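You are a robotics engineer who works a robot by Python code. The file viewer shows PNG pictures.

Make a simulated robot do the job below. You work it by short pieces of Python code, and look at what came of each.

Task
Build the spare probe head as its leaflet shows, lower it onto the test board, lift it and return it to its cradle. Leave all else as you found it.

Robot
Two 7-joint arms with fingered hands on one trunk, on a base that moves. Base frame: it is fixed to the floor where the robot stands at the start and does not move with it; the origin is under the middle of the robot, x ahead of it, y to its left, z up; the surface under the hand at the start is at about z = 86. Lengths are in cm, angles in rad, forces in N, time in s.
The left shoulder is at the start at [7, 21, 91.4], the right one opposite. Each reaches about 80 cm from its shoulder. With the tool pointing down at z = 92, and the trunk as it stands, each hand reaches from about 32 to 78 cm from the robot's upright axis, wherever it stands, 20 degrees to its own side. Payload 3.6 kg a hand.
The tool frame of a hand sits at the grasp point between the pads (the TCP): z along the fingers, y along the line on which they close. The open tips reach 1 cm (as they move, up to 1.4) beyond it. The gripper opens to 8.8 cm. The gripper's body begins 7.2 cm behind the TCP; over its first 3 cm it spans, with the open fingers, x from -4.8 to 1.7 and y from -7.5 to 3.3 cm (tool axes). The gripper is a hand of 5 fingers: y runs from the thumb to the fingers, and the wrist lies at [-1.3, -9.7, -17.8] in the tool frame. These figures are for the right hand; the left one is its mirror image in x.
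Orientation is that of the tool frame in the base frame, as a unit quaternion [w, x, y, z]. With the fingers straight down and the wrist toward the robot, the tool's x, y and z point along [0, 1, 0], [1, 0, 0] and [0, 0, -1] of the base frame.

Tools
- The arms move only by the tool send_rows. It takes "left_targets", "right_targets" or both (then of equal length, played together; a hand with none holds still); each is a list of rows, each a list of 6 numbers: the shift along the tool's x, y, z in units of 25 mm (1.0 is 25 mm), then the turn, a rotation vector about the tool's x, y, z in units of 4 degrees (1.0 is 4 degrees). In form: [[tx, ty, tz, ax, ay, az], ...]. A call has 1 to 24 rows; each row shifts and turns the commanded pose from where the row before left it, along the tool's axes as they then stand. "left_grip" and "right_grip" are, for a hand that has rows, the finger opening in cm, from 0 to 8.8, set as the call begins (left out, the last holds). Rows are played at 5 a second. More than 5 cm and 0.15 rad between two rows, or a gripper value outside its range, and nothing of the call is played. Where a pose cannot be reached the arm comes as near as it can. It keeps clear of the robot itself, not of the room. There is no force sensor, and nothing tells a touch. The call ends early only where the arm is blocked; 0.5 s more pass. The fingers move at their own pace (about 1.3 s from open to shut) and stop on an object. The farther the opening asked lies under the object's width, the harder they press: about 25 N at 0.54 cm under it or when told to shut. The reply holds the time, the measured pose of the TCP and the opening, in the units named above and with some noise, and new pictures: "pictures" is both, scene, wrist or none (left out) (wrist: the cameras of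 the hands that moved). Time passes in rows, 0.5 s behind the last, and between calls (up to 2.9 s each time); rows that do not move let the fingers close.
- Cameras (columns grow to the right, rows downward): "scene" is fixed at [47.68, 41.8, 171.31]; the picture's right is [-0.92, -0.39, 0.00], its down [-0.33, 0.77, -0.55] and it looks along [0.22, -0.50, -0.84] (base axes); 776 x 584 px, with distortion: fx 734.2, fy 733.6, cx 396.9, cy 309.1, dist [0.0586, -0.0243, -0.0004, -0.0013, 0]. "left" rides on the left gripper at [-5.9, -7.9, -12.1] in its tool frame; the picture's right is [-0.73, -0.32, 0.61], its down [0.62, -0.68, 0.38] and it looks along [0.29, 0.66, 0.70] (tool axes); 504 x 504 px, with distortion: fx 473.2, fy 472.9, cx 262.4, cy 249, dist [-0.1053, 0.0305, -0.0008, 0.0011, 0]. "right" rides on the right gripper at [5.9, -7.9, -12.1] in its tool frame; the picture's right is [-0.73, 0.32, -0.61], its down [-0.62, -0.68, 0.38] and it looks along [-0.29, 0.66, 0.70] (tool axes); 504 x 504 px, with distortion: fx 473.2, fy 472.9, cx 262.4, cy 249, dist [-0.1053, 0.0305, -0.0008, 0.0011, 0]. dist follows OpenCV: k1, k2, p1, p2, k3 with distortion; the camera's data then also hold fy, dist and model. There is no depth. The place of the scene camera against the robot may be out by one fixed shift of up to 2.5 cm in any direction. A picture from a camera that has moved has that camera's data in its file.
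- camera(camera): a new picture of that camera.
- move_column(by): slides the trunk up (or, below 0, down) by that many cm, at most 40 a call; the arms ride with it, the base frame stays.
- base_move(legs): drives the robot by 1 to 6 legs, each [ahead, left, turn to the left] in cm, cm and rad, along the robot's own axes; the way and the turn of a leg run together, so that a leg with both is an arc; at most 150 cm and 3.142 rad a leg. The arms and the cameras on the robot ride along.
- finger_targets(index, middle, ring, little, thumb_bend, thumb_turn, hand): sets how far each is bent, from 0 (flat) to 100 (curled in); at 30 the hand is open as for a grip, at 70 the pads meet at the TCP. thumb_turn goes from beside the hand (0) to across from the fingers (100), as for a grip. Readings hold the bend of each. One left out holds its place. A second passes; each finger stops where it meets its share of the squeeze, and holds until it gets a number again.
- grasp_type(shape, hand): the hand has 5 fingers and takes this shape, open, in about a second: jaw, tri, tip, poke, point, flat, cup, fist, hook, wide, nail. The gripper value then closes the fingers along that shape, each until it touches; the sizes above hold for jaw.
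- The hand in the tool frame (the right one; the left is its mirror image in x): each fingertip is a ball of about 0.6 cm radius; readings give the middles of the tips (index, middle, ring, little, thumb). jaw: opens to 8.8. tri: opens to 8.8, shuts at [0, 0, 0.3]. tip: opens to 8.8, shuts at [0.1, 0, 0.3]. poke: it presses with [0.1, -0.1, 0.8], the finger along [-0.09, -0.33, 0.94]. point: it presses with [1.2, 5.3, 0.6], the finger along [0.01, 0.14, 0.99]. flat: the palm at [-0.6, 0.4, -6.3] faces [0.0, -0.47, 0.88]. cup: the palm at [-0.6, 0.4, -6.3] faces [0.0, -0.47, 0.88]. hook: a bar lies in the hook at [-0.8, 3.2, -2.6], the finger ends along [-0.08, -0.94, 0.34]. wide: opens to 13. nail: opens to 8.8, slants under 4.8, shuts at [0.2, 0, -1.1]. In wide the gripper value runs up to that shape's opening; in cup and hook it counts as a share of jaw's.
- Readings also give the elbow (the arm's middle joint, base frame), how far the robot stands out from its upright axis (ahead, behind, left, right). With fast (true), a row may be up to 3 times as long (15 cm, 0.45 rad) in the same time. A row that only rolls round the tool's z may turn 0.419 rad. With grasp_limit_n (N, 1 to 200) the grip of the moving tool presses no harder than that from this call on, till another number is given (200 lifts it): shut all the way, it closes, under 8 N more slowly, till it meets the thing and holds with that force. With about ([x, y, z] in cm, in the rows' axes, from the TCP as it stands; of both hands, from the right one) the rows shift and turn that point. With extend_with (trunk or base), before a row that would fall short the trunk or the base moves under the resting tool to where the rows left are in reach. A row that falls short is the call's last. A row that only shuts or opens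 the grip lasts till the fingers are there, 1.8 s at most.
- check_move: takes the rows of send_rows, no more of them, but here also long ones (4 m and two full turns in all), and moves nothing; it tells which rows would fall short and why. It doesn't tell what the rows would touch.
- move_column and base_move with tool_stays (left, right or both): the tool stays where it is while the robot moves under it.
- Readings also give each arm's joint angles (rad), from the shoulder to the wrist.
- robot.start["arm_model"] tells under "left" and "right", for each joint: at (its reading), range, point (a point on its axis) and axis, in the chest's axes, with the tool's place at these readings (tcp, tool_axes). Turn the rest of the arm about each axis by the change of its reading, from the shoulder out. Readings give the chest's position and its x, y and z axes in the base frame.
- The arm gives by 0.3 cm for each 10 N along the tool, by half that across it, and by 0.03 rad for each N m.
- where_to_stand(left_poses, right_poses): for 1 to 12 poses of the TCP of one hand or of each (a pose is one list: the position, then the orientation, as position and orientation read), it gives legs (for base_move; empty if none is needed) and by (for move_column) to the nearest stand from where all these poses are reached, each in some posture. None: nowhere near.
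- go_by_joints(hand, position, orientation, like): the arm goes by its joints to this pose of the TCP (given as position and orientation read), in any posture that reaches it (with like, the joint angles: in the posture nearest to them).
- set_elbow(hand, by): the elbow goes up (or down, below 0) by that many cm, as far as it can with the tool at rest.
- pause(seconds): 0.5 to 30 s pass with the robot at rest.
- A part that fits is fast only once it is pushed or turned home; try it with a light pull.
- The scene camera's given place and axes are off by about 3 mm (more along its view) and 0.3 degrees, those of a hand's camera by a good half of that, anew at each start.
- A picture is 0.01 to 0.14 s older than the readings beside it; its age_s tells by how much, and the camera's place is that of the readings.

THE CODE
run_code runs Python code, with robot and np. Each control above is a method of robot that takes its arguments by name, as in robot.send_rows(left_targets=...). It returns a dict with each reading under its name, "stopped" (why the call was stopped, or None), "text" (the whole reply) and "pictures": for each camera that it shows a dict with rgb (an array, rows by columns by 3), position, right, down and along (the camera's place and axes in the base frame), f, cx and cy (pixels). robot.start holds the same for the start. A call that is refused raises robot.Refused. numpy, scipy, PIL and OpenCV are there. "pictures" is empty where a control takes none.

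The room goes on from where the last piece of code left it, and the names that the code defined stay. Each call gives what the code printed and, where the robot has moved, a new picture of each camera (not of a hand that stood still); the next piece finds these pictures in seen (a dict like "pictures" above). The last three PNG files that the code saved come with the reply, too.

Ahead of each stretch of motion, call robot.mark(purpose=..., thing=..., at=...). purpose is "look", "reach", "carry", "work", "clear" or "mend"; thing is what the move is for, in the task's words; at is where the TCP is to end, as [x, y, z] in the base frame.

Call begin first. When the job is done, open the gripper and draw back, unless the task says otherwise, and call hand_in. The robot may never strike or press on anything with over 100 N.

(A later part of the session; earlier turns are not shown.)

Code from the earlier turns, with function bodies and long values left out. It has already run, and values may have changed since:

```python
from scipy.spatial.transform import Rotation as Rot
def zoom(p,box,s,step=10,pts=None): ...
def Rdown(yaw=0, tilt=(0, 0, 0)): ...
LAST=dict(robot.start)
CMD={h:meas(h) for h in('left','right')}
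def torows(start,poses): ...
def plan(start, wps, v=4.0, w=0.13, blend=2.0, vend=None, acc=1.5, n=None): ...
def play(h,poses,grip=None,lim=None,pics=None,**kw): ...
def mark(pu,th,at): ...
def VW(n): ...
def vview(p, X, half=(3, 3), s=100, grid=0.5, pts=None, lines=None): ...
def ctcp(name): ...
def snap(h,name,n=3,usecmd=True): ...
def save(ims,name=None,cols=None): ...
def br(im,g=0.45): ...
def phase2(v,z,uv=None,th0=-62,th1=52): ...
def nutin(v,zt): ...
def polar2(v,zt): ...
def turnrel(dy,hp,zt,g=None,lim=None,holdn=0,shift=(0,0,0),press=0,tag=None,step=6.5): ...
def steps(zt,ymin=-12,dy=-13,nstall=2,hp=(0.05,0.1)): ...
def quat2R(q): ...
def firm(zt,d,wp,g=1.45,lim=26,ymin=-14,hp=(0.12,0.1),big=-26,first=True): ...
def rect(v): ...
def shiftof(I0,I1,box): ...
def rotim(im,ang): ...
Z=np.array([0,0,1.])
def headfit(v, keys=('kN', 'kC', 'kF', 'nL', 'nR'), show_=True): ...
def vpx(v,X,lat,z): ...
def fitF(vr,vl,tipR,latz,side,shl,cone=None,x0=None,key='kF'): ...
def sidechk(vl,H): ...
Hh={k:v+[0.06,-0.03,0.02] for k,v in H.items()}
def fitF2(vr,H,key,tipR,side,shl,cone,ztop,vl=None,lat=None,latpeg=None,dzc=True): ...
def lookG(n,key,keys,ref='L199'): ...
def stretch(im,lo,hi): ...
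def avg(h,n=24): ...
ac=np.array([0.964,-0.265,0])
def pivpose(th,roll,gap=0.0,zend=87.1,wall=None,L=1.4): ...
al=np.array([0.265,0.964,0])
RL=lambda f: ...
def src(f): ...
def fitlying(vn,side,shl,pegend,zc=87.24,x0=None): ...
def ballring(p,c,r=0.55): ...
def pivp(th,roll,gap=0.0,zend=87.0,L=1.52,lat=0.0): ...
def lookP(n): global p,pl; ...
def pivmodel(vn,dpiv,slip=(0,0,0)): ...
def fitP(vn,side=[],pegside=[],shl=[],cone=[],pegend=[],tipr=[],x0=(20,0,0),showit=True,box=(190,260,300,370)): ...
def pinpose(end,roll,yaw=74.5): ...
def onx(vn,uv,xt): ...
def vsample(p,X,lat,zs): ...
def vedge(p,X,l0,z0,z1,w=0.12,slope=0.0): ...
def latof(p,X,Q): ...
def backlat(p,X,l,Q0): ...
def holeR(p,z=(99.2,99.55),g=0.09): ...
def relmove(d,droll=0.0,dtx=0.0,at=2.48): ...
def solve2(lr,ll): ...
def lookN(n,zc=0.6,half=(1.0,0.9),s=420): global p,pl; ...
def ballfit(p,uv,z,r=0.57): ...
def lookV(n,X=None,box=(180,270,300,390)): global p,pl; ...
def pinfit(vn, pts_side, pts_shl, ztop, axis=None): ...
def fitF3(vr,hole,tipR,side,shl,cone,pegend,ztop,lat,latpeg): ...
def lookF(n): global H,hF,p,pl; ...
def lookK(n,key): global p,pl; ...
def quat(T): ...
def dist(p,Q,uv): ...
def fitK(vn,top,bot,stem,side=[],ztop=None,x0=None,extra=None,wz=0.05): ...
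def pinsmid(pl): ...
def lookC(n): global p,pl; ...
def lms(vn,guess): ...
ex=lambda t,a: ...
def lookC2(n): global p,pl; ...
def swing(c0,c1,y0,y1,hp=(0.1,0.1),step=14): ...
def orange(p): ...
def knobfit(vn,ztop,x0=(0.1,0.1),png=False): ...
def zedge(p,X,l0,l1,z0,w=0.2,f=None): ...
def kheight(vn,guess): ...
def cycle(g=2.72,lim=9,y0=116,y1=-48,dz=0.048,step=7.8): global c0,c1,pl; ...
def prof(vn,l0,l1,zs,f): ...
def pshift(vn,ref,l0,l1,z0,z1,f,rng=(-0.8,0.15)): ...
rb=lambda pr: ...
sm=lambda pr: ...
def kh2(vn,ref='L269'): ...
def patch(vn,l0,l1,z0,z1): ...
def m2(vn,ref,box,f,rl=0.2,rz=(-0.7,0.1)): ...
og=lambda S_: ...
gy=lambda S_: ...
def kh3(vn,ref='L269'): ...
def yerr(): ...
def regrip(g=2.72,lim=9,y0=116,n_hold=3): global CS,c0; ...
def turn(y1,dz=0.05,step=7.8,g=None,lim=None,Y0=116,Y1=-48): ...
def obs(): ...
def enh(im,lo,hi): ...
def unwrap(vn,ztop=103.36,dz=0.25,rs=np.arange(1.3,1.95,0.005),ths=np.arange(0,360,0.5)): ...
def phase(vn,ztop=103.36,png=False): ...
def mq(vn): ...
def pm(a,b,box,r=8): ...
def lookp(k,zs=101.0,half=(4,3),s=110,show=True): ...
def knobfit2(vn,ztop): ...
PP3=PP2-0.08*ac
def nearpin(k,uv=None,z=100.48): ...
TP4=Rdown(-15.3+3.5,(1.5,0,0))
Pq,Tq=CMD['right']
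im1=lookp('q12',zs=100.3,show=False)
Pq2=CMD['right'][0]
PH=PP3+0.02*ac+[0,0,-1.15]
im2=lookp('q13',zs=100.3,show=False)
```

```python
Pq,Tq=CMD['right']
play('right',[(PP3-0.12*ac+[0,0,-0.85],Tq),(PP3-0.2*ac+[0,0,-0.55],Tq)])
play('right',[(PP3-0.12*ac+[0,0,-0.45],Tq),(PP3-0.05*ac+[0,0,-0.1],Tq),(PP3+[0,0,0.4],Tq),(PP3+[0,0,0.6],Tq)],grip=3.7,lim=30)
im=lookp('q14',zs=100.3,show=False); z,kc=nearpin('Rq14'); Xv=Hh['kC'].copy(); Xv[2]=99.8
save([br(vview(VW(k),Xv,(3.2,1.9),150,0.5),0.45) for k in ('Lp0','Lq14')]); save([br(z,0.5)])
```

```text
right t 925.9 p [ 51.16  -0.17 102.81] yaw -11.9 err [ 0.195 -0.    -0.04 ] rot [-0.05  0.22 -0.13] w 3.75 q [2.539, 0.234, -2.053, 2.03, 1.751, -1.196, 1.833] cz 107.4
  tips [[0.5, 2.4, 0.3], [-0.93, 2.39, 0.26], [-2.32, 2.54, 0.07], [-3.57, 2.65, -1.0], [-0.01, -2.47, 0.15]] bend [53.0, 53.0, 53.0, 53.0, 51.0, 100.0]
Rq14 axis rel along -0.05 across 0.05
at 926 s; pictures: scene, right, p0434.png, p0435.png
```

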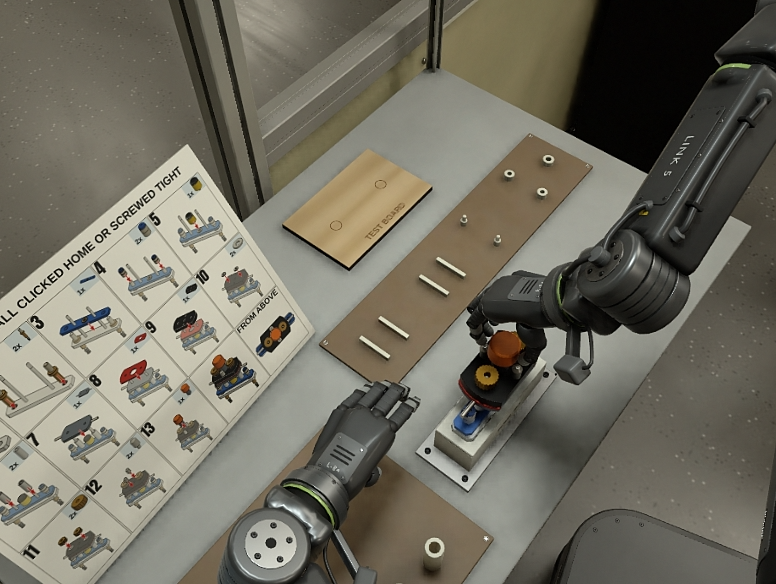

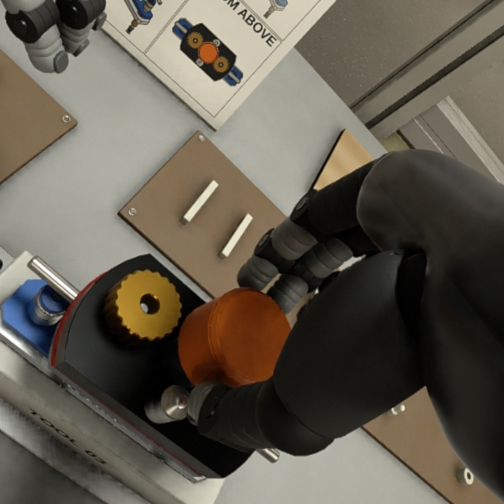

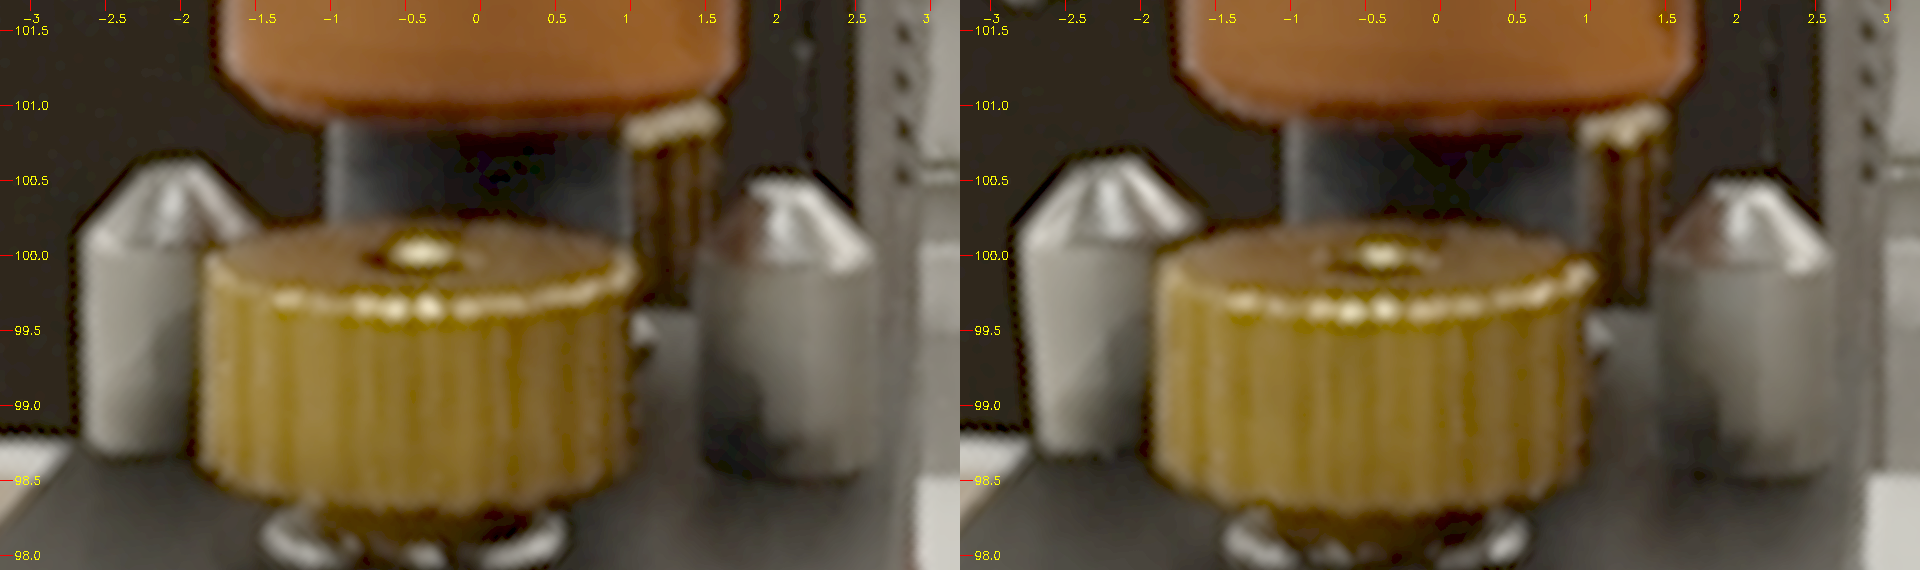

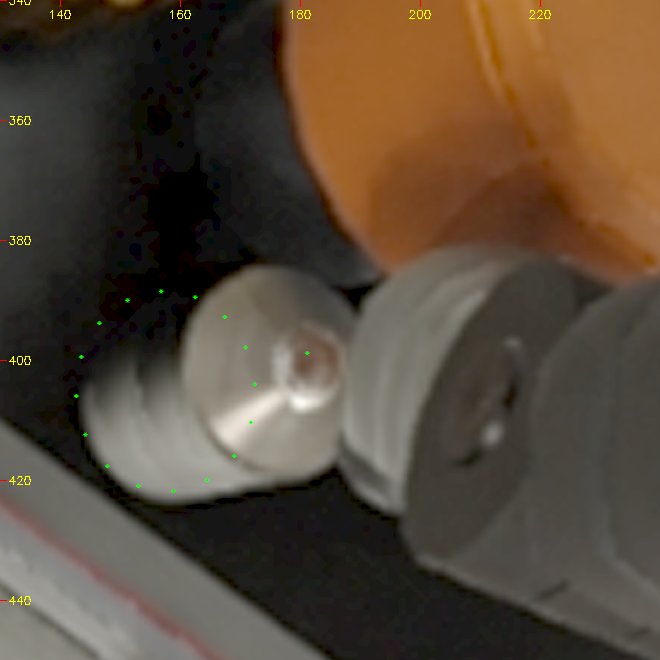

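```python
Pq,Tq=CMD['right']; TI=Rdown(-15.3); PI=Pq+(-0.55)*al+(-1.08)*ac; PI[2]=101.75
mark('mend','far steel fitting, press home again',PI+[0,0,-1.3])
play('right',[(Pq,Tq)]+plan(CMD['right'],[(np.r_[PI[:2],102.4],TI),(PI,TI)],v=0.6,acc=0.5,blend=0.5),grip=5.7,lim=30)
im=lookp('q15',zs=100.8,show=False); z,kc=nearpin('Rq15'); Pc,Tc=ctcp('Rq15'); t=Pc+Tc@np.array(LAST['right_fingertips'][0]); print('index along %.2f across %.2f z %.2f'%((t-kc)@al,(t-kc)@ac,t[2])); save([im])
snap('scene','Sq15',16); save([br(zoom(VW('Sq15'),(455,320,555,410),10,10),0.6)])
```

```text
right t 927.9 p [ 49.93  -0.43 101.55] yaw -15.3 err [ 0.152 -0.016 -0.2  ] rot [0.18 0.14 0.03] w 5.49 q [2.571, 0.199, -2.07, 2.093, 1.738, -1.189, 1.965] cz 107.39
  tips [[0.47, 3.42, 0.29], [-0.93, 3.54, 0.27], [-2.24, 3.5, -0.01], [-3.57, 3.4, -1.12], [-0.03, -3.46, 0.28]] bend [45.0, 44.0, 44.0, 46.0, 46.0, 99.0]
Rq15 axis rel along 0.46 across 1.17
index along 0.01 across 2.25 z 101.33
at 928 s; pictures: scene, right, p0436.png, p0437.png
```

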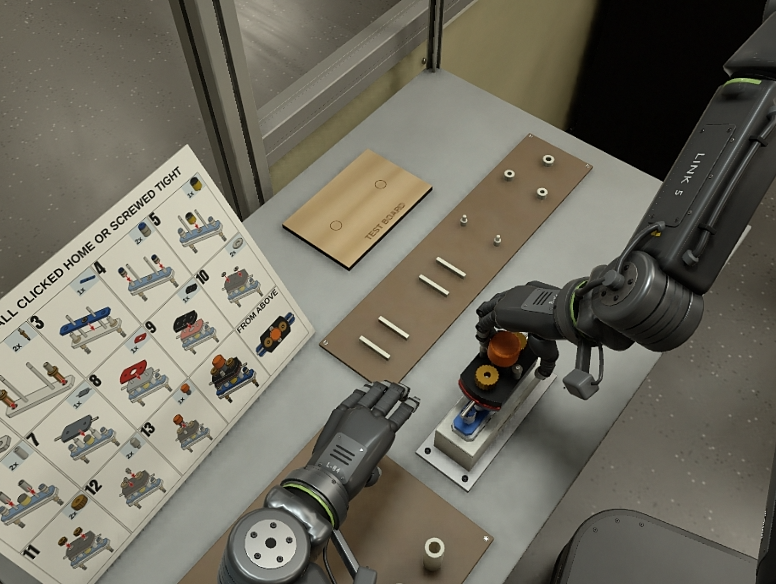

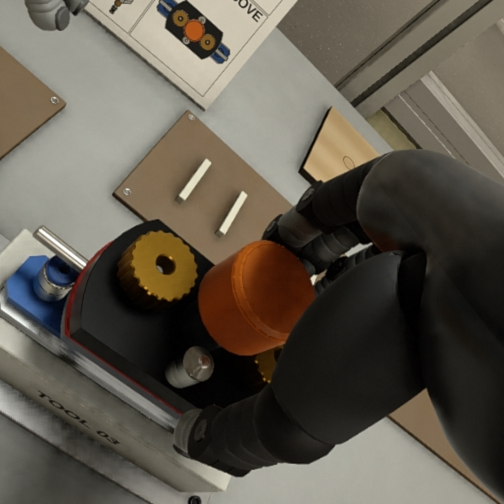

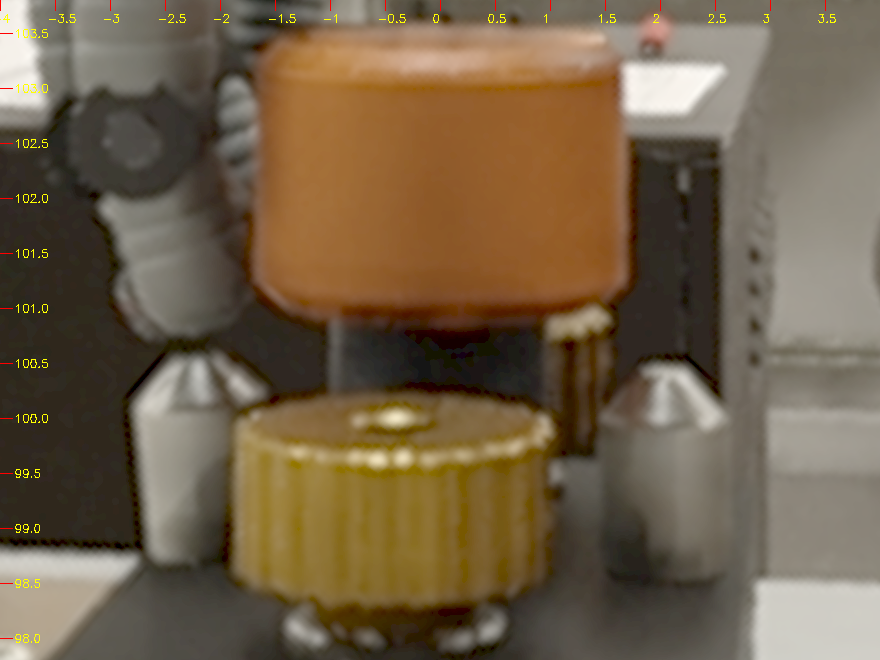

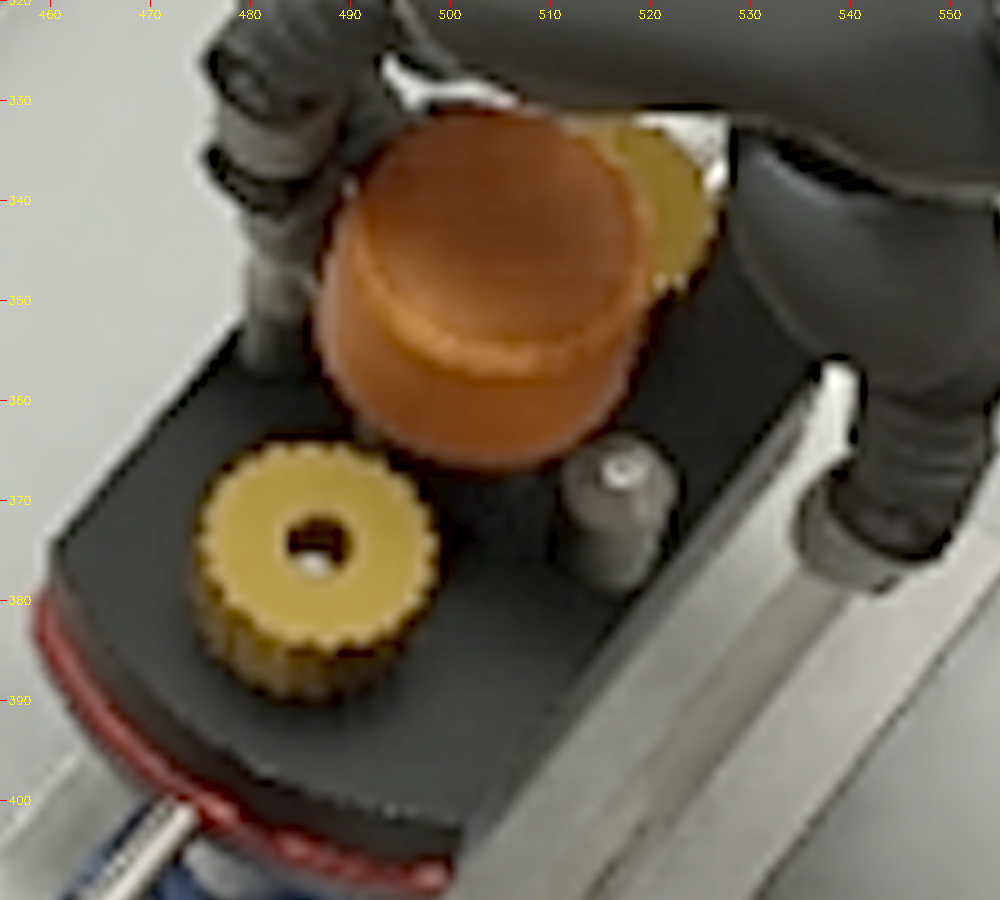

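```python
play('right',[(PI-0.06*t*ac+[0,0,-0.85*t],TI) for t in (0.15,0.4,0.65,0.88,1)])
im1=lookp('q16',zs=100.3)
```

```text
right t 929.0 p [ 49.79  -0.27 101.16] yaw -15.2 err [0.069 0.128 0.26 ] rot [ 0.21 -0.27  0.09] w 5.49 q [2.564, 0.194, -2.077, 2.103, 1.719, -1.182, 1.988] cz 107.45
  tips [[0.5, 3.49, 0.3], [-0.93, 3.54, 0.27], [-2.24, 3.5, -0.01], [-3.57, 3.4, -1.12], [-0.03, -3.46, 0.28]] bend [44.0, 44.0, 44.0, 46.0, 46.0, 99.0]
at 929 s; pictures: scene, right, p0438.png
```

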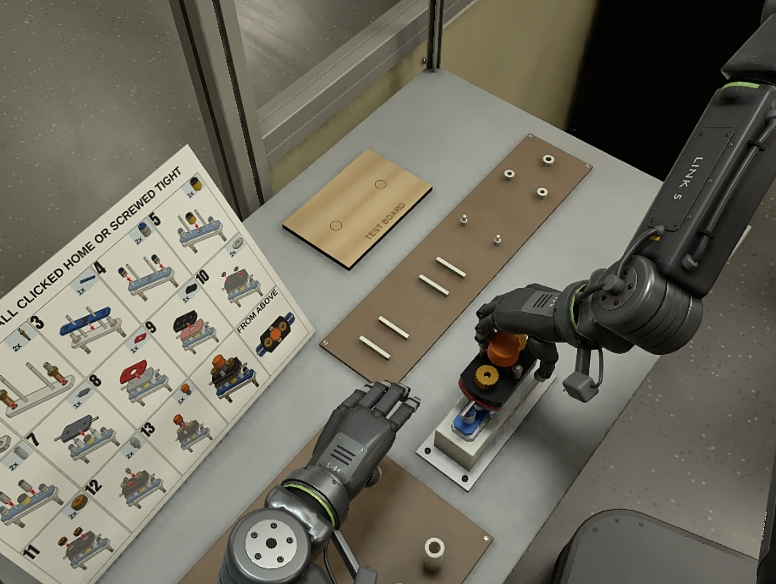

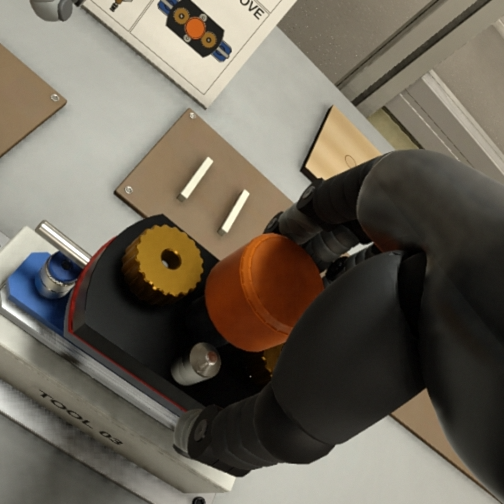

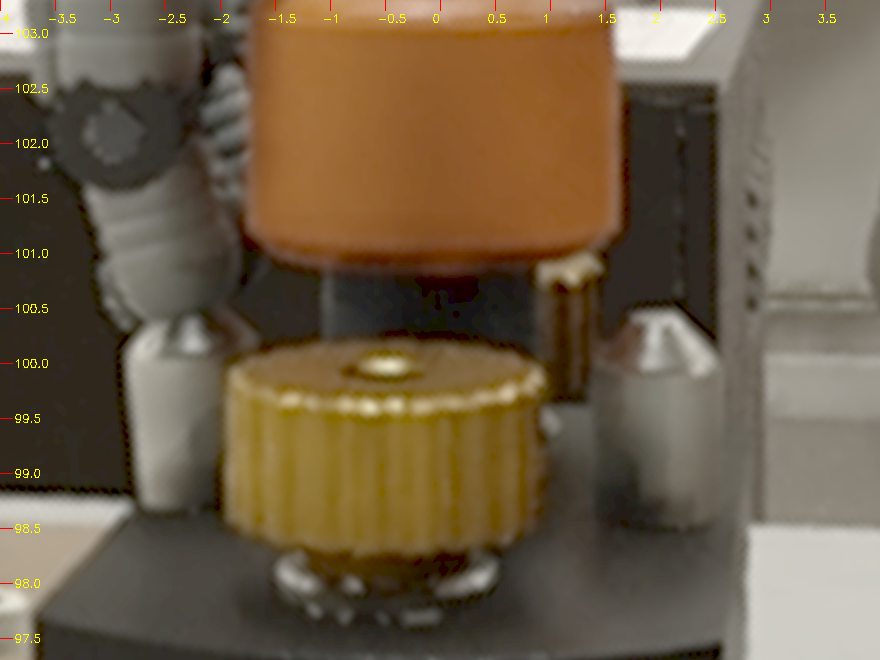

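```python
Pq,Tq=CMD['right']
play('right',[(Pq-0.38*t*ac+[0,0,-0.45*t],TI) for t in (0.15,0.4,0.65,0.88,1)])
im1=lookp('q17',zs=100.3)
```

```text
right t 930.6 p [ 49.4   -0.35 101.08] yaw -15.3 err [ 0.046 -0.053  0.63 ] rot [ 0.17 -1.17  0.03] w 5.69 q [2.569, 0.185, -2.075, 2.115, 1.705, -1.182, 2.016] cz 107.43
  tips [[0.44, 3.64, 0.25], [-0.93, 3.54, 0.27], [-2.24, 3.5, -0.01], [-3.57, 3.4, -1.12], [-0.03, -3.46, 0.28]] bend [42.0, 44.0, 44.0, 46.0, 46.0, 99.0]
at 931 s; pictures: scene, p0439.png
```

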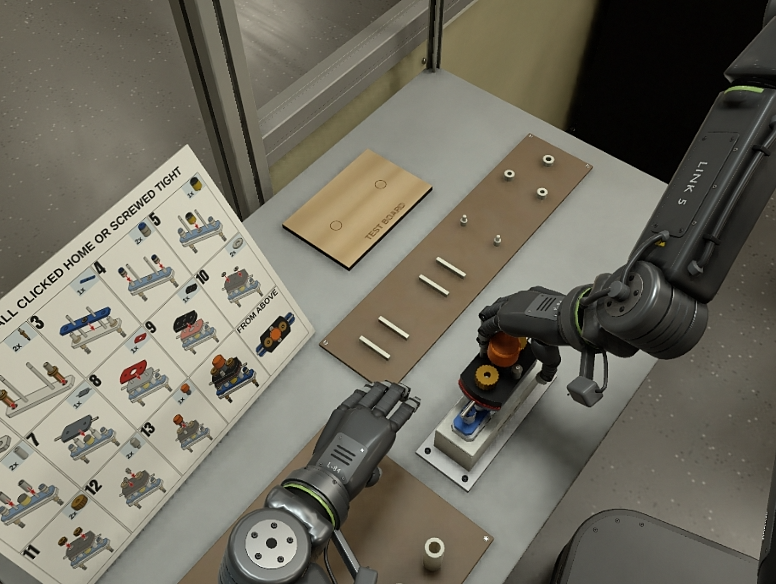

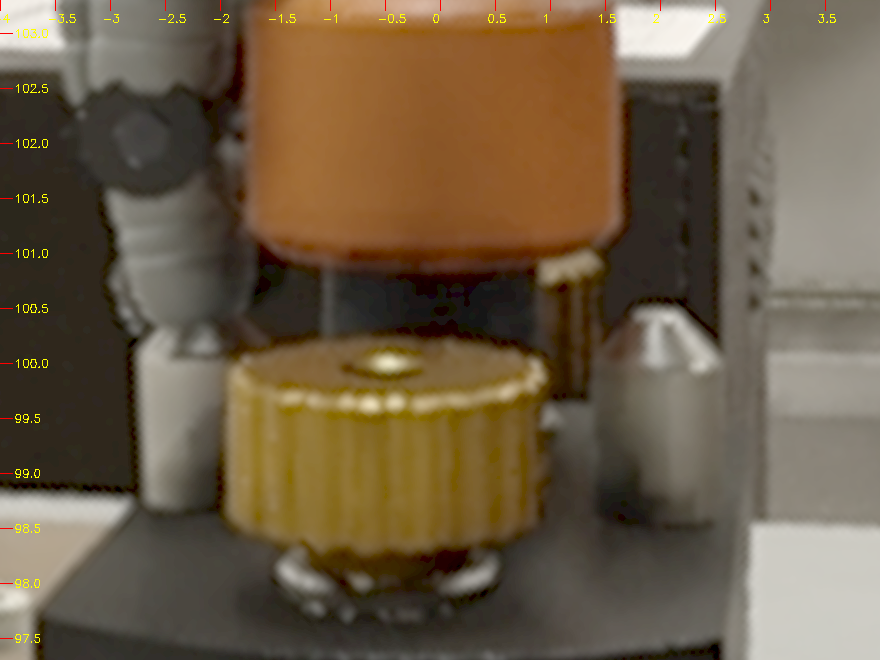

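```python
Pq,Tq=CMD['right']
play('right',[(Pq+a*ac+[0,0,z],TI) for a,z in ((0.05,0.15),(0.15,0.45),(0.24,0.8),(0.3,1.15),(0.38,1.6),(0.45,2.0),(0.5,2.2))])
im=lookp('q18',zs=100.3,show=False); Xv=Hh['kC'].copy(); Xv[2]=99.8
save([br(vview(VW(k),Xv,(3.2,1.9),150,0.5),0.45) for k in ('Lp0','Lq18')])
snap('scene','Sq18',20); save([br(zoom(VW(k),(455,320,555,410),9,10),0.55) for k in ('Sp0','Sq18')])
```

```text
right t 932.5 p [ 49.87  -0.3  102.71] yaw -15.3 err [0.034 0.129 0.06 ] rot [0.18 0.14 0.03] w 5.48 q [2.574, 0.215, -2.054, 2.075, 1.756, -1.211, 1.934] cz 107.47
  tips [[0.53, 3.31, 0.32], [-0.93, 3.54, 0.27], [-2.24, 3.5, -0.01], [-3.57, 3.4, -1.12], [-0.03, -3.46, 0.28]] bend [45.0, 44.0, 44.0, 46.0, 46.0, 99.0]
at 933 s; pictures: scene, right, p0440.png, p0441.png
```

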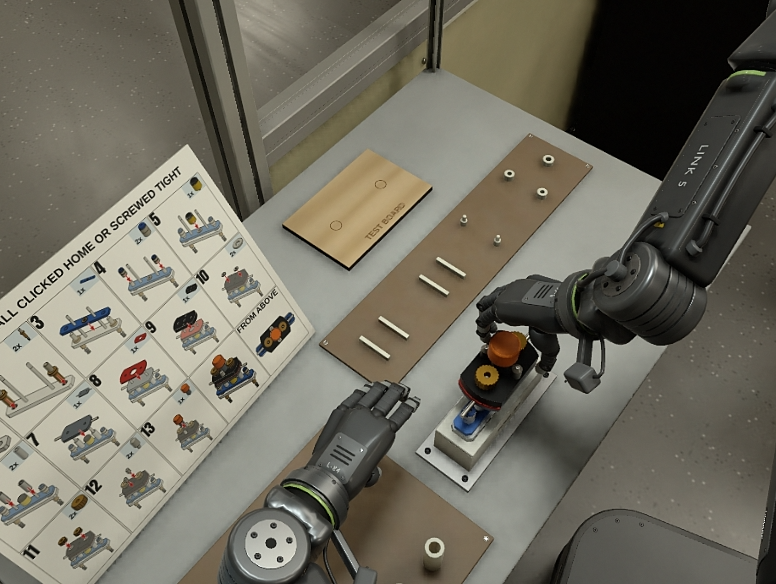

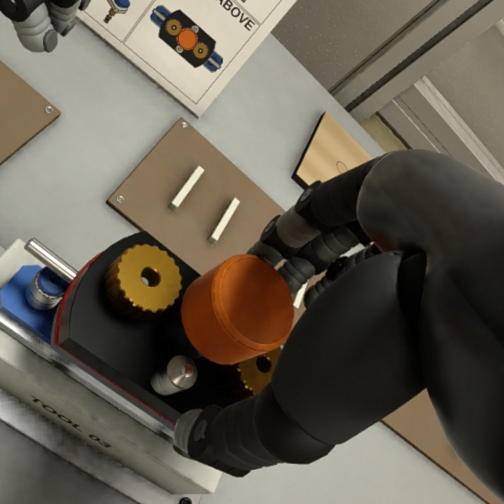

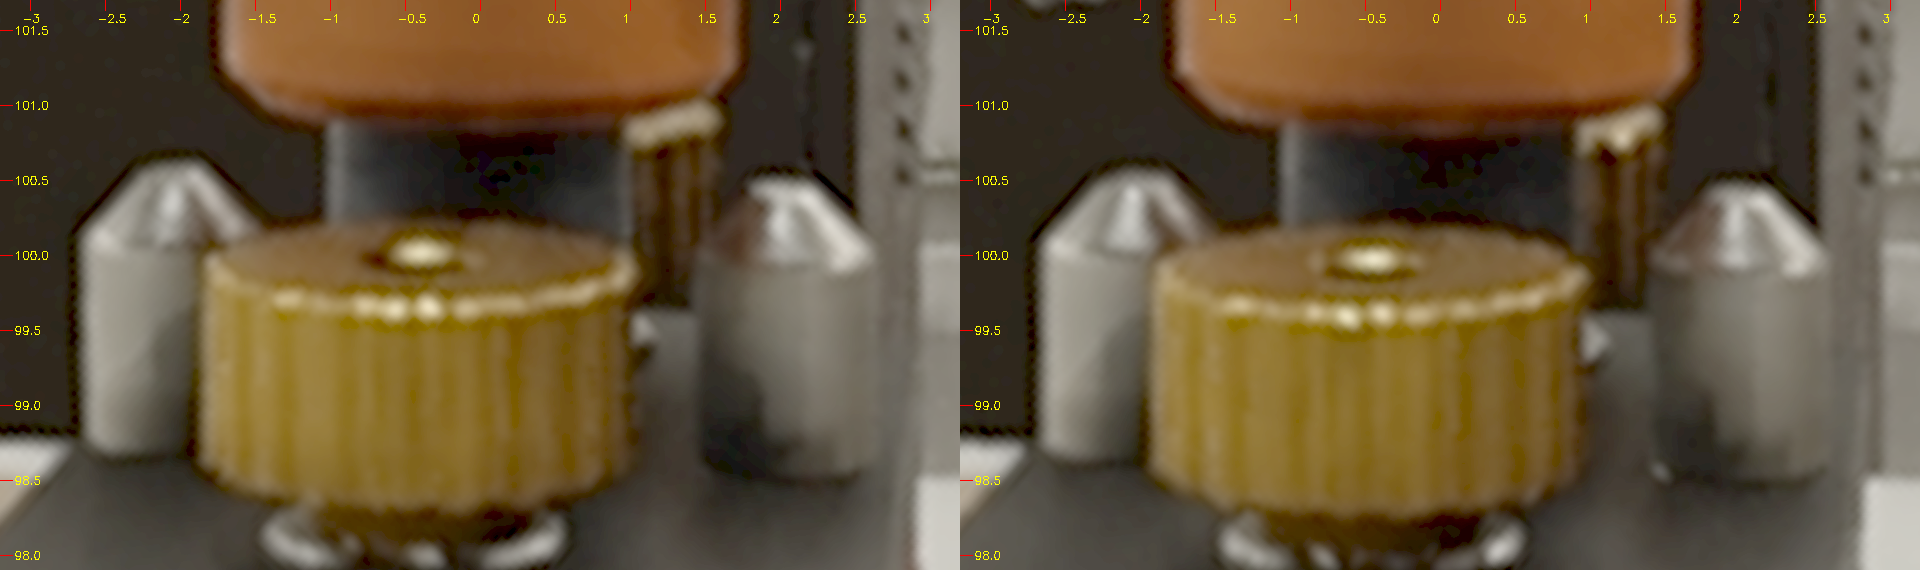

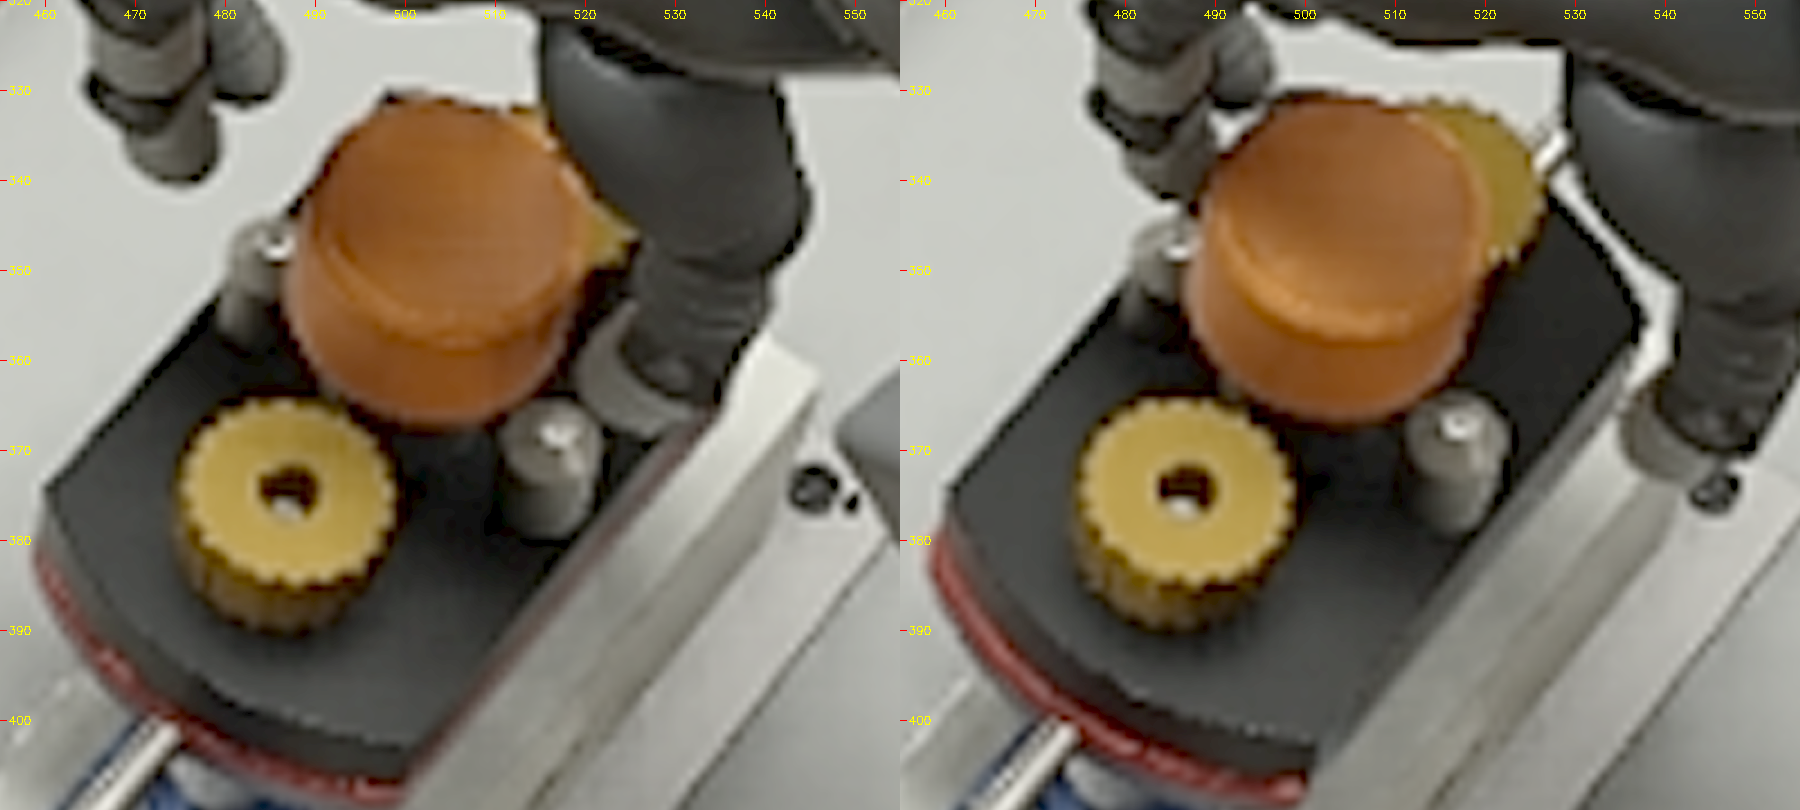

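```python
def Thook(rho,lam,yaw=-15.3): return Rdown(yaw)@Rot.from_euler('x',lam,degrees=True).as_matrix()@Rot.from_euler('y',rho,degrees=True).as_matrix()
def handpts(w):
    t=(w-5.0)/2.2; L=lambda a,b:np.array(a)+t*(np.array(b)-np.array(a)); H={}
    def cap(a,b,ra,rb,n=8): return [(np.array(a)+(np.array(b)-np.array(a))*s,ra+(rb-ra)*s) for s in np.linspace(0,1,n)]
    for nm,x0,x1,dy,dh,mc in (('index',0.9,0.5,0,0,(2.7,6.7)),('middle',-0.8,-0.9,0.15,0,(2.8,6.8)),('ring',-2.4,-2.3,-0.2,0.25,(2.2,6.7)),('little',-3.9,-3.6,-0.9,0.9,(1.2,6.3))):
        M=(x0,mc[0],-mc[1]); Pp=L((x1+0.15,3.8+dy,-3.0-dh*0.6),(x1+0.15,4.1+dy,-3.1-dh*0.6)); D=L((x1,3.7+dy*0.4,-0.85-dh*1.2),(x1,4.35+dy*0.4,-0.95-dh*1.2)); Tt=L((x1,3.1,0.33-dh*1.5),(x1,4.15,0.33-dh*1.5))
        H[nm+'P']=cap(M,Pp,0.85,0.75); H[nm+'M']=cap(Pp,D,0.72,0.68); H[nm+'D']=cap(D,Tt,0.64,0.62)
    C=(0.7,-2.55,-7.4); M=L((0.3,-3.75,-4.3),(0.3,-3.85,-4.4)); I=L((0.1,-3.68,-1.2),(0.1,-4.35,-1.2)); Tt=L((0,-3.25,0.35),(0,-4.3,0.35))
    H['thenar']=cap(C,(np.array(C)*0.25+M*0.75),1.3,1.15); H['thumbP']=cap(M,I,0.85,0.7); H['thumbD']=cap(I,Tt,0.65,0.64)
    H['palm']=[(np.array([x,y,-(np.interp(y,[-2,-1.2,0,1.2,1.9,2.6],[7.3,6.85,6.3,5.9,5.87,6.7])+d)]),0.0) for x in np.linspace(-4.8,1.7,14) for y in np.linspace(-2,2.6,12) for d in ((0,) if x<1.69 else (0,0.7,1.4,2.1))]
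    return H
def sdcyl(Q,a,c,r,z0,z1):
    d=np.c_[np.hypot(Q[:,0]-a,Q[:,1]-c)-r,np.maximum(z0-Q[:,2],Q[:,2]-z1)]; return np.linalg.norm(np.maximum(d,0),axis=1)+np.minimum(d.max(1),0)
def sdhead(Q):
    o={'knob':sdcyl(Q,0,0,1.7,100.95,103.33),'nut':np.minimum(sdcyl(Q,-2.8,0,1.27,98.6,100.44),sdcyl(Q,2.8,0,1.27,98.6,100.44)),'pin':np.minimum(sdcyl(Q,0,2.07,0.6,98.6,100.3),sdcyl(Q,0,-2.07,0.6,98.6,100.3)),'fit':sdcyl(Q,-5.2,0,0.8,92,95.7)}
    d=np.c_[np.maximum(np.hypot(Q[:,0],Q[:,1])-4.63,np.abs(Q[:,1])-2.75),np.maximum(96.3-Q[:,2],Q[:,2]-98.6)]; o['stack']=np.linalg.norm(np.maximum(d,0),axis=1)+np.minimum(d.max(1),0)
    o['spin']=np.linalg.norm(np.c_[np.maximum(np.abs(Q[:,0])-6.95,0),Q[:,1],Q[:,2]-96.75],axis=1)-0.3
    return o
B=np.array([al,ac,Z])
def clear(a0,c0_,zT,rho,lam,w,thr=0.55):
    T=B@Thook(rho,lam); out=[]
    for nm,c in handpts(w).items():
        Q=np.array([a0,c0_,zT])+np.array([p for p,r in c])@T.T; r=np.array([r for p,r in c])
        for k,d in sdhead(Q).items():
            if (d-r).min()<thr: out.append(f'{nm}-{k} {(d-r).min():.2f}')
    tips={nm:(np.array([a0,c0_,zT])+T@c[-1][0]).round(2).tolist() for nm,c in handpts(w).items() if nm[-1]=='D'}
    return out,tips
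for a0,zT,rho,lam in ((0,96.1,35,-6),(0,96.1,32,-6),(0.2,96.1,38,-6),(-0.3,95.9,32,-6),(-0.3,95.9,35,-6),(-0.3,95.9,35,0),(-0.6,95.8,30,-5)):
    print(a0,zT,rho,lam,*clear(a0,0,zT,rho,lam,4.9),sep=' ');
print(clear(-0.3,0,95.9,35,-6,7.2))
```

```text
0 96.1 35 -6 ['indexP-pin 0.48', 'indexP-stack 0.26', 'indexM-pin 0.30', 'indexM-stack 0.05', 'indexD-stack -0.34', 'middleP-stack 0.06', 'middleM-stack 0.24', 'middleD-stack 0.02', 'ringP-stack -0.32', 'ringM-stack -0.04', 'ringD-stack 0.23', 'littleP-stack 0.21', 'littleM-stack -0.01', 'littleD-stack 0.07', 'thumbP-stack 0.29', 'thumbD-stack 0.06', 'palm-knob 0.37', 'palm-nut 0.21'] {'indexD': [0.6, 3.03, 96.44], 'middleD': [-0.54, 3.12, 95.64], 'ringD': [-1.91, 3.17, 95.14], 'littleD': [-3.53, 3.17, 95.2], 'thumbD': [0.2, -3.15, 95.48]}
0 96.1 32 -6 ['indexP-pin 0.38', 'indexP-stack 0.30', 'indexM-pin 0.25', 'indexM-stack 0.05', 'indexD-stack -0.33', 'middleP-stack 0.11', 'middleM-stack 0.22', 'middleD-stack -0.00', 'ringP-stack -0.35', 'ringM-stack -0.06', 'ringD-stack 0.17', 'littleP-stack 0.15', 'littleM-stack -0.04', 'littleD-stack -0.03', 'thumbP-stack 0.29', 'thumbD-stack 0.06', 'palm-knob 0.06', 'palm-nut 0.30'] {'indexD': [0.6, 3.04, 96.4], 'middleD': [-0.58, 3.11, 95.67], 'ringD': [-1.97, 3.16, 95.24], 'littleD': [-3.59, 3.15, 95.38], 'thumbD': [0.18, -3.15, 95.47]}
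0.2 96.1 38 -6 ['indexP-pin 0.45', 'indexP-stack 0.22', 'indexM-pin 0.27', 'indexM-stack 0.05', 'indexD-stack -0.34', 'middleP-stack 0.03', 'middleM-stack 0.25', 'middleD-stack 0.04', 'ringP-stack -0.34', 'ringM-stack -0.02', 'ringD-stack 0.30', 'littleP-stack 0.09', 'littleM-stack -0.11', 'littleD-stack 0.19', 'thumbP-stack 0.28', 'thumbD-stack 0.07', 'palm-knob 0.47', 'palm-nut 0.13'] {'indexD': [0.8, 3.03, 96.47], 'middleD': [-0.3, 3.12, 95.61], 'ringD': [-1.64, 3.18, 95.05], 'littleD': [-3.26, 3.19, 95.01], 'thumbD': [0.41, -3.16, 95.49]}
-0.3 95.9 32 -6 ['indexP-stack 0.16', 'indexM-pin 0.41', 'indexM-stack 0.03', 'indexD-stack -0.32', 'middleP-stack 0.02', 'middleM-stack 0.22', 'middleD-stack 0.09', 'ringP-stack -0.22', 'ringM-stack -0.06', 'ringD-stack 0.25', 'littleP-stack 0.41', 'littleM-stack 0.22', 'littleD-stack 0.27', 'thumbP-stack 0.29', 'thumbD-stack 0.14', 'palm-knob 0.35', 'palm-nut 0.24'] {'indexD': [0.3, 3.04, 96.2], 'middleD': [-0.88, 3.11, 95.47], 'ringD': [-2.27, 3.16, 95.04], 'littleD': [-3.89, 3.15, 95.18], 'thumbD': [-0.12, -3.15, 95.27]}
-0.3 95.9 35 -6 ['indexP-stack 0.13', 'indexM-pin 0.48', 'indexM-stack 0.03', 'indexD-stack -0.33', 'middleP-stack -0.00', 'middleM-stack 0.24', 'middleD-stack 0.12', 'ringP-stack -0.13', 'ringM-stack -0.04', 'ringD-stack 0.31', 'littleP-stack 0.47', 'littleM-stack 0.27', 'littleD-stack 0.37', 'thumbP-stack 0.29', 'thumbD-stack 0.15', 'palm-nut 0.27'] {'indexD': [0.3, 3.03, 96.24], 'middleD': [-0.84, 3.12, 95.44], 'ringD': [-2.21, 3.17, 94.94], 'littleD': [-3.83, 3.17, 95.0], 'thumbD': [-0.1, -3.15, 95.28]}
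-0.3 95.9 35 0 ['indexP-stack 0.29', 'indexM-stack 0.24', 'indexD-stack -0.16', 'middleP-stack 0.11', 'middleM-stack 0.32', 'middleD-stack 0.30', 'ringP-stack -0.01', 'ringM-stack 0.12', 'ringD-stack 0.51', 'littleP-stack 0.53', 'littleM-stack 0.35', 'thumbP-stack 0.17', 'thumbD-stack 0.01', 'palm-nut 0.30'] {'indexD': [0.3, 3.05, 95.92], 'middleD': [-0.84, 3.05, 95.11], 'ringD': [-2.21, 3.05, 94.62], 'littleD': [-3.83, 3.06, 94.67], 'thumbD': [-0.1, -3.2, 95.61]}
-0.6 95.8 30 -5 ['indexP-stack 0.13', 'indexM-stack 0.07', 'indexD-stack -0.24', 'middleP-stack 0.04', 'middleM-stack 0.26', 'middleD-stack 0.14', 'ringP-stack -0.07', 'ringM-stack -0.04', 'ringD-stack 0.27', 'littleM-stack 0.46', 'littleD-stack 0.49', 'thumbP-stack 0.28', 'thumbD-stack 0.15', 'palm-knob 0.46', 'palm-nut 0.37'] {'indexD': [0.0, 3.04, 96.03], 'middleD': [-1.21, 3.1, 95.33], 'ringD': [-2.61, 3.14, 94.96], 'littleD': [-4.22, 3.12, 95.15], 'thumbD': [-0.43, -3.16, 95.22]}
(['indexP-stack 0.45', 'indexM-stack 0.43', 'middleP-stack 0.22', 'middleM-stack 0.54', 'ringP-stack 0.07', 'ringM-stack 0.26', 'palm-nut 0.27'], {'indexD': [0.3, 4.12, 96.35], 'middleD': [-0.84, 4.21, 95.55], 'ringD': [-2.2, 4.26, 95.06], 'littleD': [-3.83, 4.26, 95.11], 'thumbD': [-0.1, -4.25, 95.17]})
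at 933 s; pictures: none, as the robot has not moved
```

```python
q=VW('Lp0'); k0=Hh['kC'].copy()
def outline(z,hw=2.75,R=4.63):
    a=np.linspace(-np.arcsin(hw/R),np.arcsin(hw/R),15); e=[k0*[1,1,0]+R*np.cos(t)*al+R*np.sin(t)*ac+[0,0,z] for t in a]
    s=[k0*[1,1,0]+x*al-hw*ac+[0,0,z] for x in np.linspace(-3.7,3.7,8)]; return np.array(e+s)
Xv=k0.copy(); Xv[2]=95.5
save([br(vview(q,Xv,(4.5,4),130,0.5,lines=[outline(98.66),outline(96.36)]),0.45)])
```

```text
at 933 s; pictures: p0442.png
```

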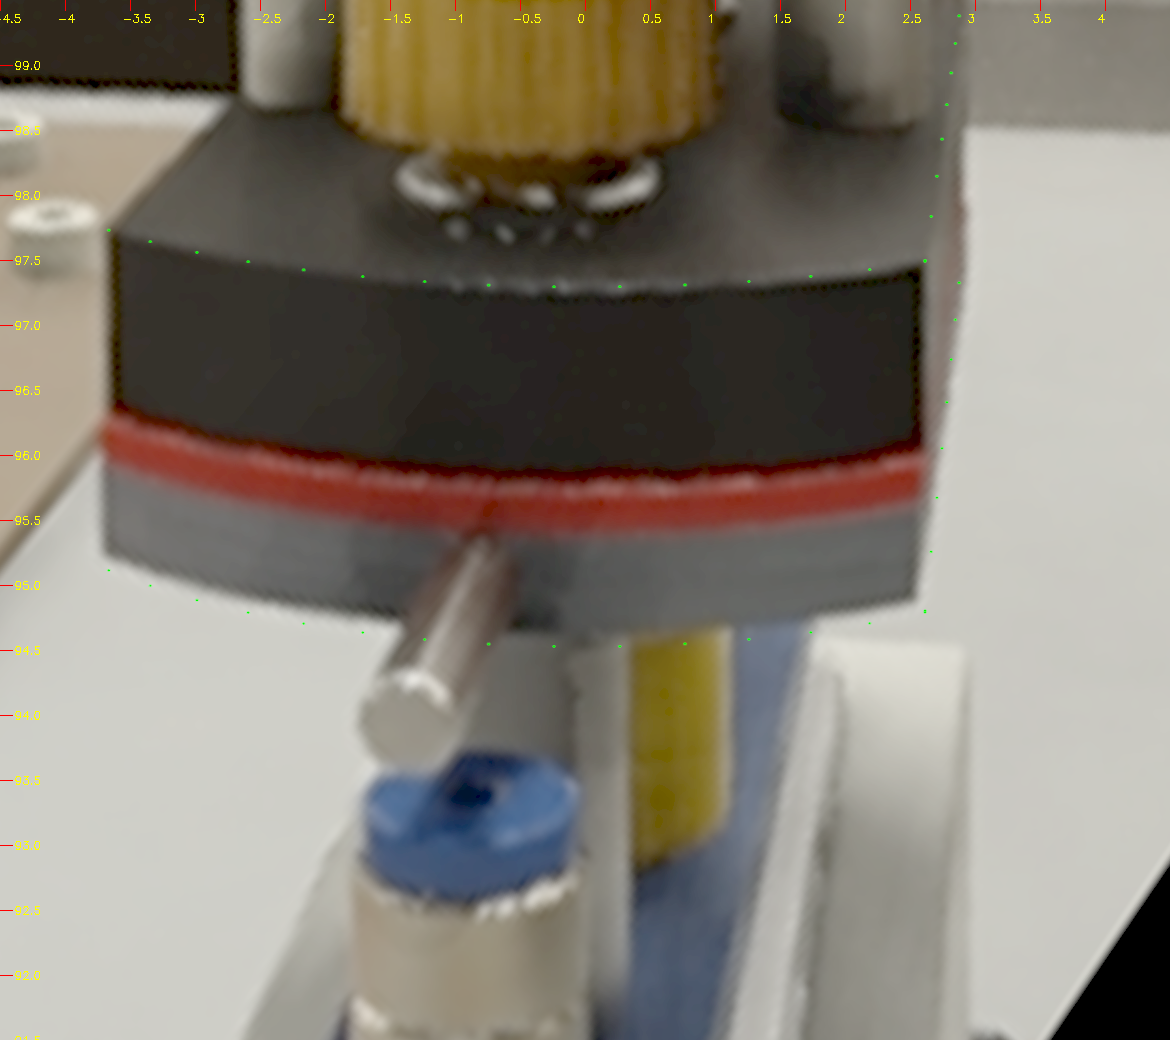

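```python
z,kc=nearpin('Rq18'); Pc,Tc=ctcp('Rq18'); Pq,Tq=CMD['right']; AX=Pq+(kc-Pc); AX[2]=0; print('axis in command frame',AX)
RHO,LAM,A0,ZT=36,-2,0.05,96.05
TH=Thook(RHO,LAM); PHk=AX+A0*al+[0,0,ZT+0.05]
wps=[(AX+(A0-0.35)*al+[0,0,100.2],TH),(PHk-0.1*al+[0,0,0.9],TH)]
ps=plan(CMD['right'],wps,v=1.6,w=0.13,acc=0.8,blend=1.5); print(len(ps))
for P,T in ps:
    Tl=B@T; c=B@(P-AX); out=[]
    for nm,cc in handpts(8.3).items():
        Q=c+np.array([p for p,r in cc])@Tl.T; r=np.array([r for p,r in cc])
        for k,d in sdhead(Q).items():
            if (d-r).min()<0.6: out.append(f'{nm}-{k} {(d-r).min():.2f}')
    print(c.round(2),out)
print(clear(A0,0,ZT,RHO,LAM,4.9))
BD=np.array([80.36,-24.8,0])-np.array([50.95,-0.15,0])
ps2=ps[-12:][::2]+[(PHk,TH),(PHk+[0,0,8],TH)]+[(PHk+BD*t+[0,0,8-4*t],TH) for t in np.linspace(0.1,1,10)]+[(PHk+BD-[0,0,0.8],TH),(PHk+BD+[1.5,0,-0.8],TH)]
r=robot.check_move(right_targets=torows(CMD['right'],ps2)); print(r['text'][:500])
```

```text
Rq18 axis rel along 0.47 across 1.11
axis in command frame [51.033 -0.274  0.   ]
9
[ -0.45  -1.01 102.42] []
[ -0.42  -0.8  101.95] []
[ -0.39  -0.57 101.46] []
[ -0.35  -0.35 100.97] []
[ -0.32  -0.14 100.44] []
[-0.24 -0.02 99.46] []
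[-0.15  0.   98.27] []
[-0.08  0.   97.41] ['ringP-stack 0.45', 'ringM-stack 0.58']
[-0.05  0.   97.  ] ['ringP-stack 0.26', 'ringM-stack 0.53', 'palm-knob 0.60']
(['indexP-stack 0.26', 'indexM-pin 0.50', 'indexM-stack 0.20', 'indexD-stack -0.30', 'middleP-stack 0.10', 'middleM-stack 0.29', 'middleD-stack 0.16', 'ringP-stack -0.19', 'ringM-stack 0.07', 'ringD-stack 0.38', 'littleP-stack 0.22', 'littleM-stack 0.03', 'littleD-stack 0.26', 'thumbP-stack 0.23', 'thumbD-stack -0.00', 'palm-knob 0.50', 'palm-nut 0.21'], {'indexD': [0.65, 3.05, 96.18], 'middleD': [-0.48, 3.08, 95.36], 'ringD': [-1.83, 3.1, 94.84], 'littleD': [-3.46, 3.1, 94.87], 'thumbD': [0.25, -3.19, 95.66]})
every row is in reach
right fingertips at the last pose, as now bent (base frame): [[85.4, -25.1, 95.3], [85.3, -26.2, 94.5], [85.0, -27.5, 93.9], [84.5, -29.1, 94.0], [78.7, -23.8, 94.9]]
at 933 s; pictures: scene
```

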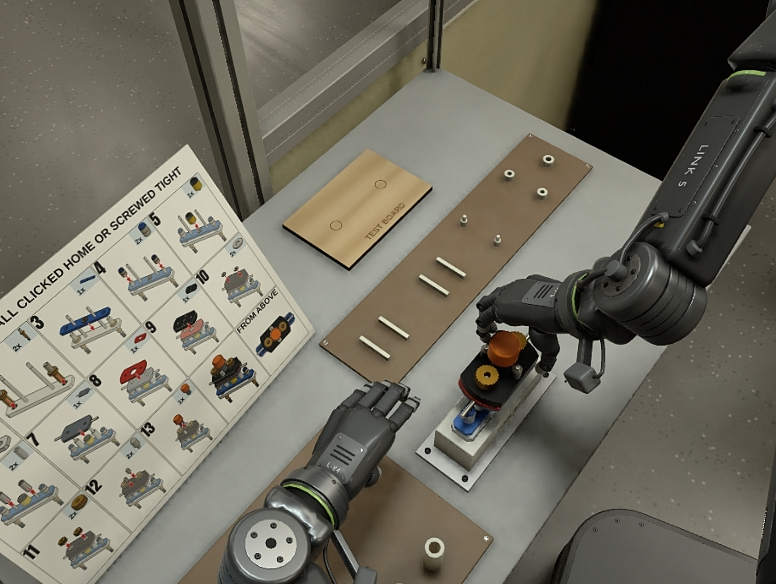

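```python
mark('reach','probe head, under its plate stack',PHk)
ps=plan(CMD['right'],wps,v=1.3,w=0.1,acc=0.6,blend=1.5)
play('right',[CMD['right']]+ps,grip=8.6,lim=30)
im=lookp('h1',zs=99,half=(6.5,7),s=70,show=False); z,kc=nearpin('Rh1'); Pc,Tc=ctcp('Rh1')
for i,nm in enumerate(('index','middle','ring','little','thumb')):
    t=Pc+Tc@np.array(LAST['right_fingertips'][i]); print(nm,'along %.2f across %.2f z %.2f'%((t-kc)@al,(t-kc)@ac,t[2]))
snap('scene','Sh1',16); save([im,br(zoom(VW('Sh1'),(450,300,570,420),8,10),0.55)])
```

```text
right t 940.2 p [51.08 -0.32 96.9 ] yaw -15.2 err [ 0.06   0.002 -0.1  ] rot [0.01 0.07 0.15] w 7.98 q [2.201, 0.578, -2.051, 2.442, 0.838, -1.087, 2.635] cz 107.46
  tips [[0.44, 4.77, 0.27], [-0.87, 4.81, 0.31], [-2.3, 5.01, 0.03], [-3.58, 4.81, -1.59], [0.04, -4.99, 0.1]] bend [32.0, 31.0, 31.0, 31.0, 35.0, 97.0]
Rh1 axis rel along 0.06 across -0.19
index along 0.47 across 4.96 z 97.17
middle along -0.56 across 5.03 z 96.37
ring along -1.89 across 5.25 z 95.76
little along -3.87 across 5.04 z 96.32
thumb along 0.02 across -4.79 z 96.75
at 943 s; pictures: scene, right, p0443.png
```

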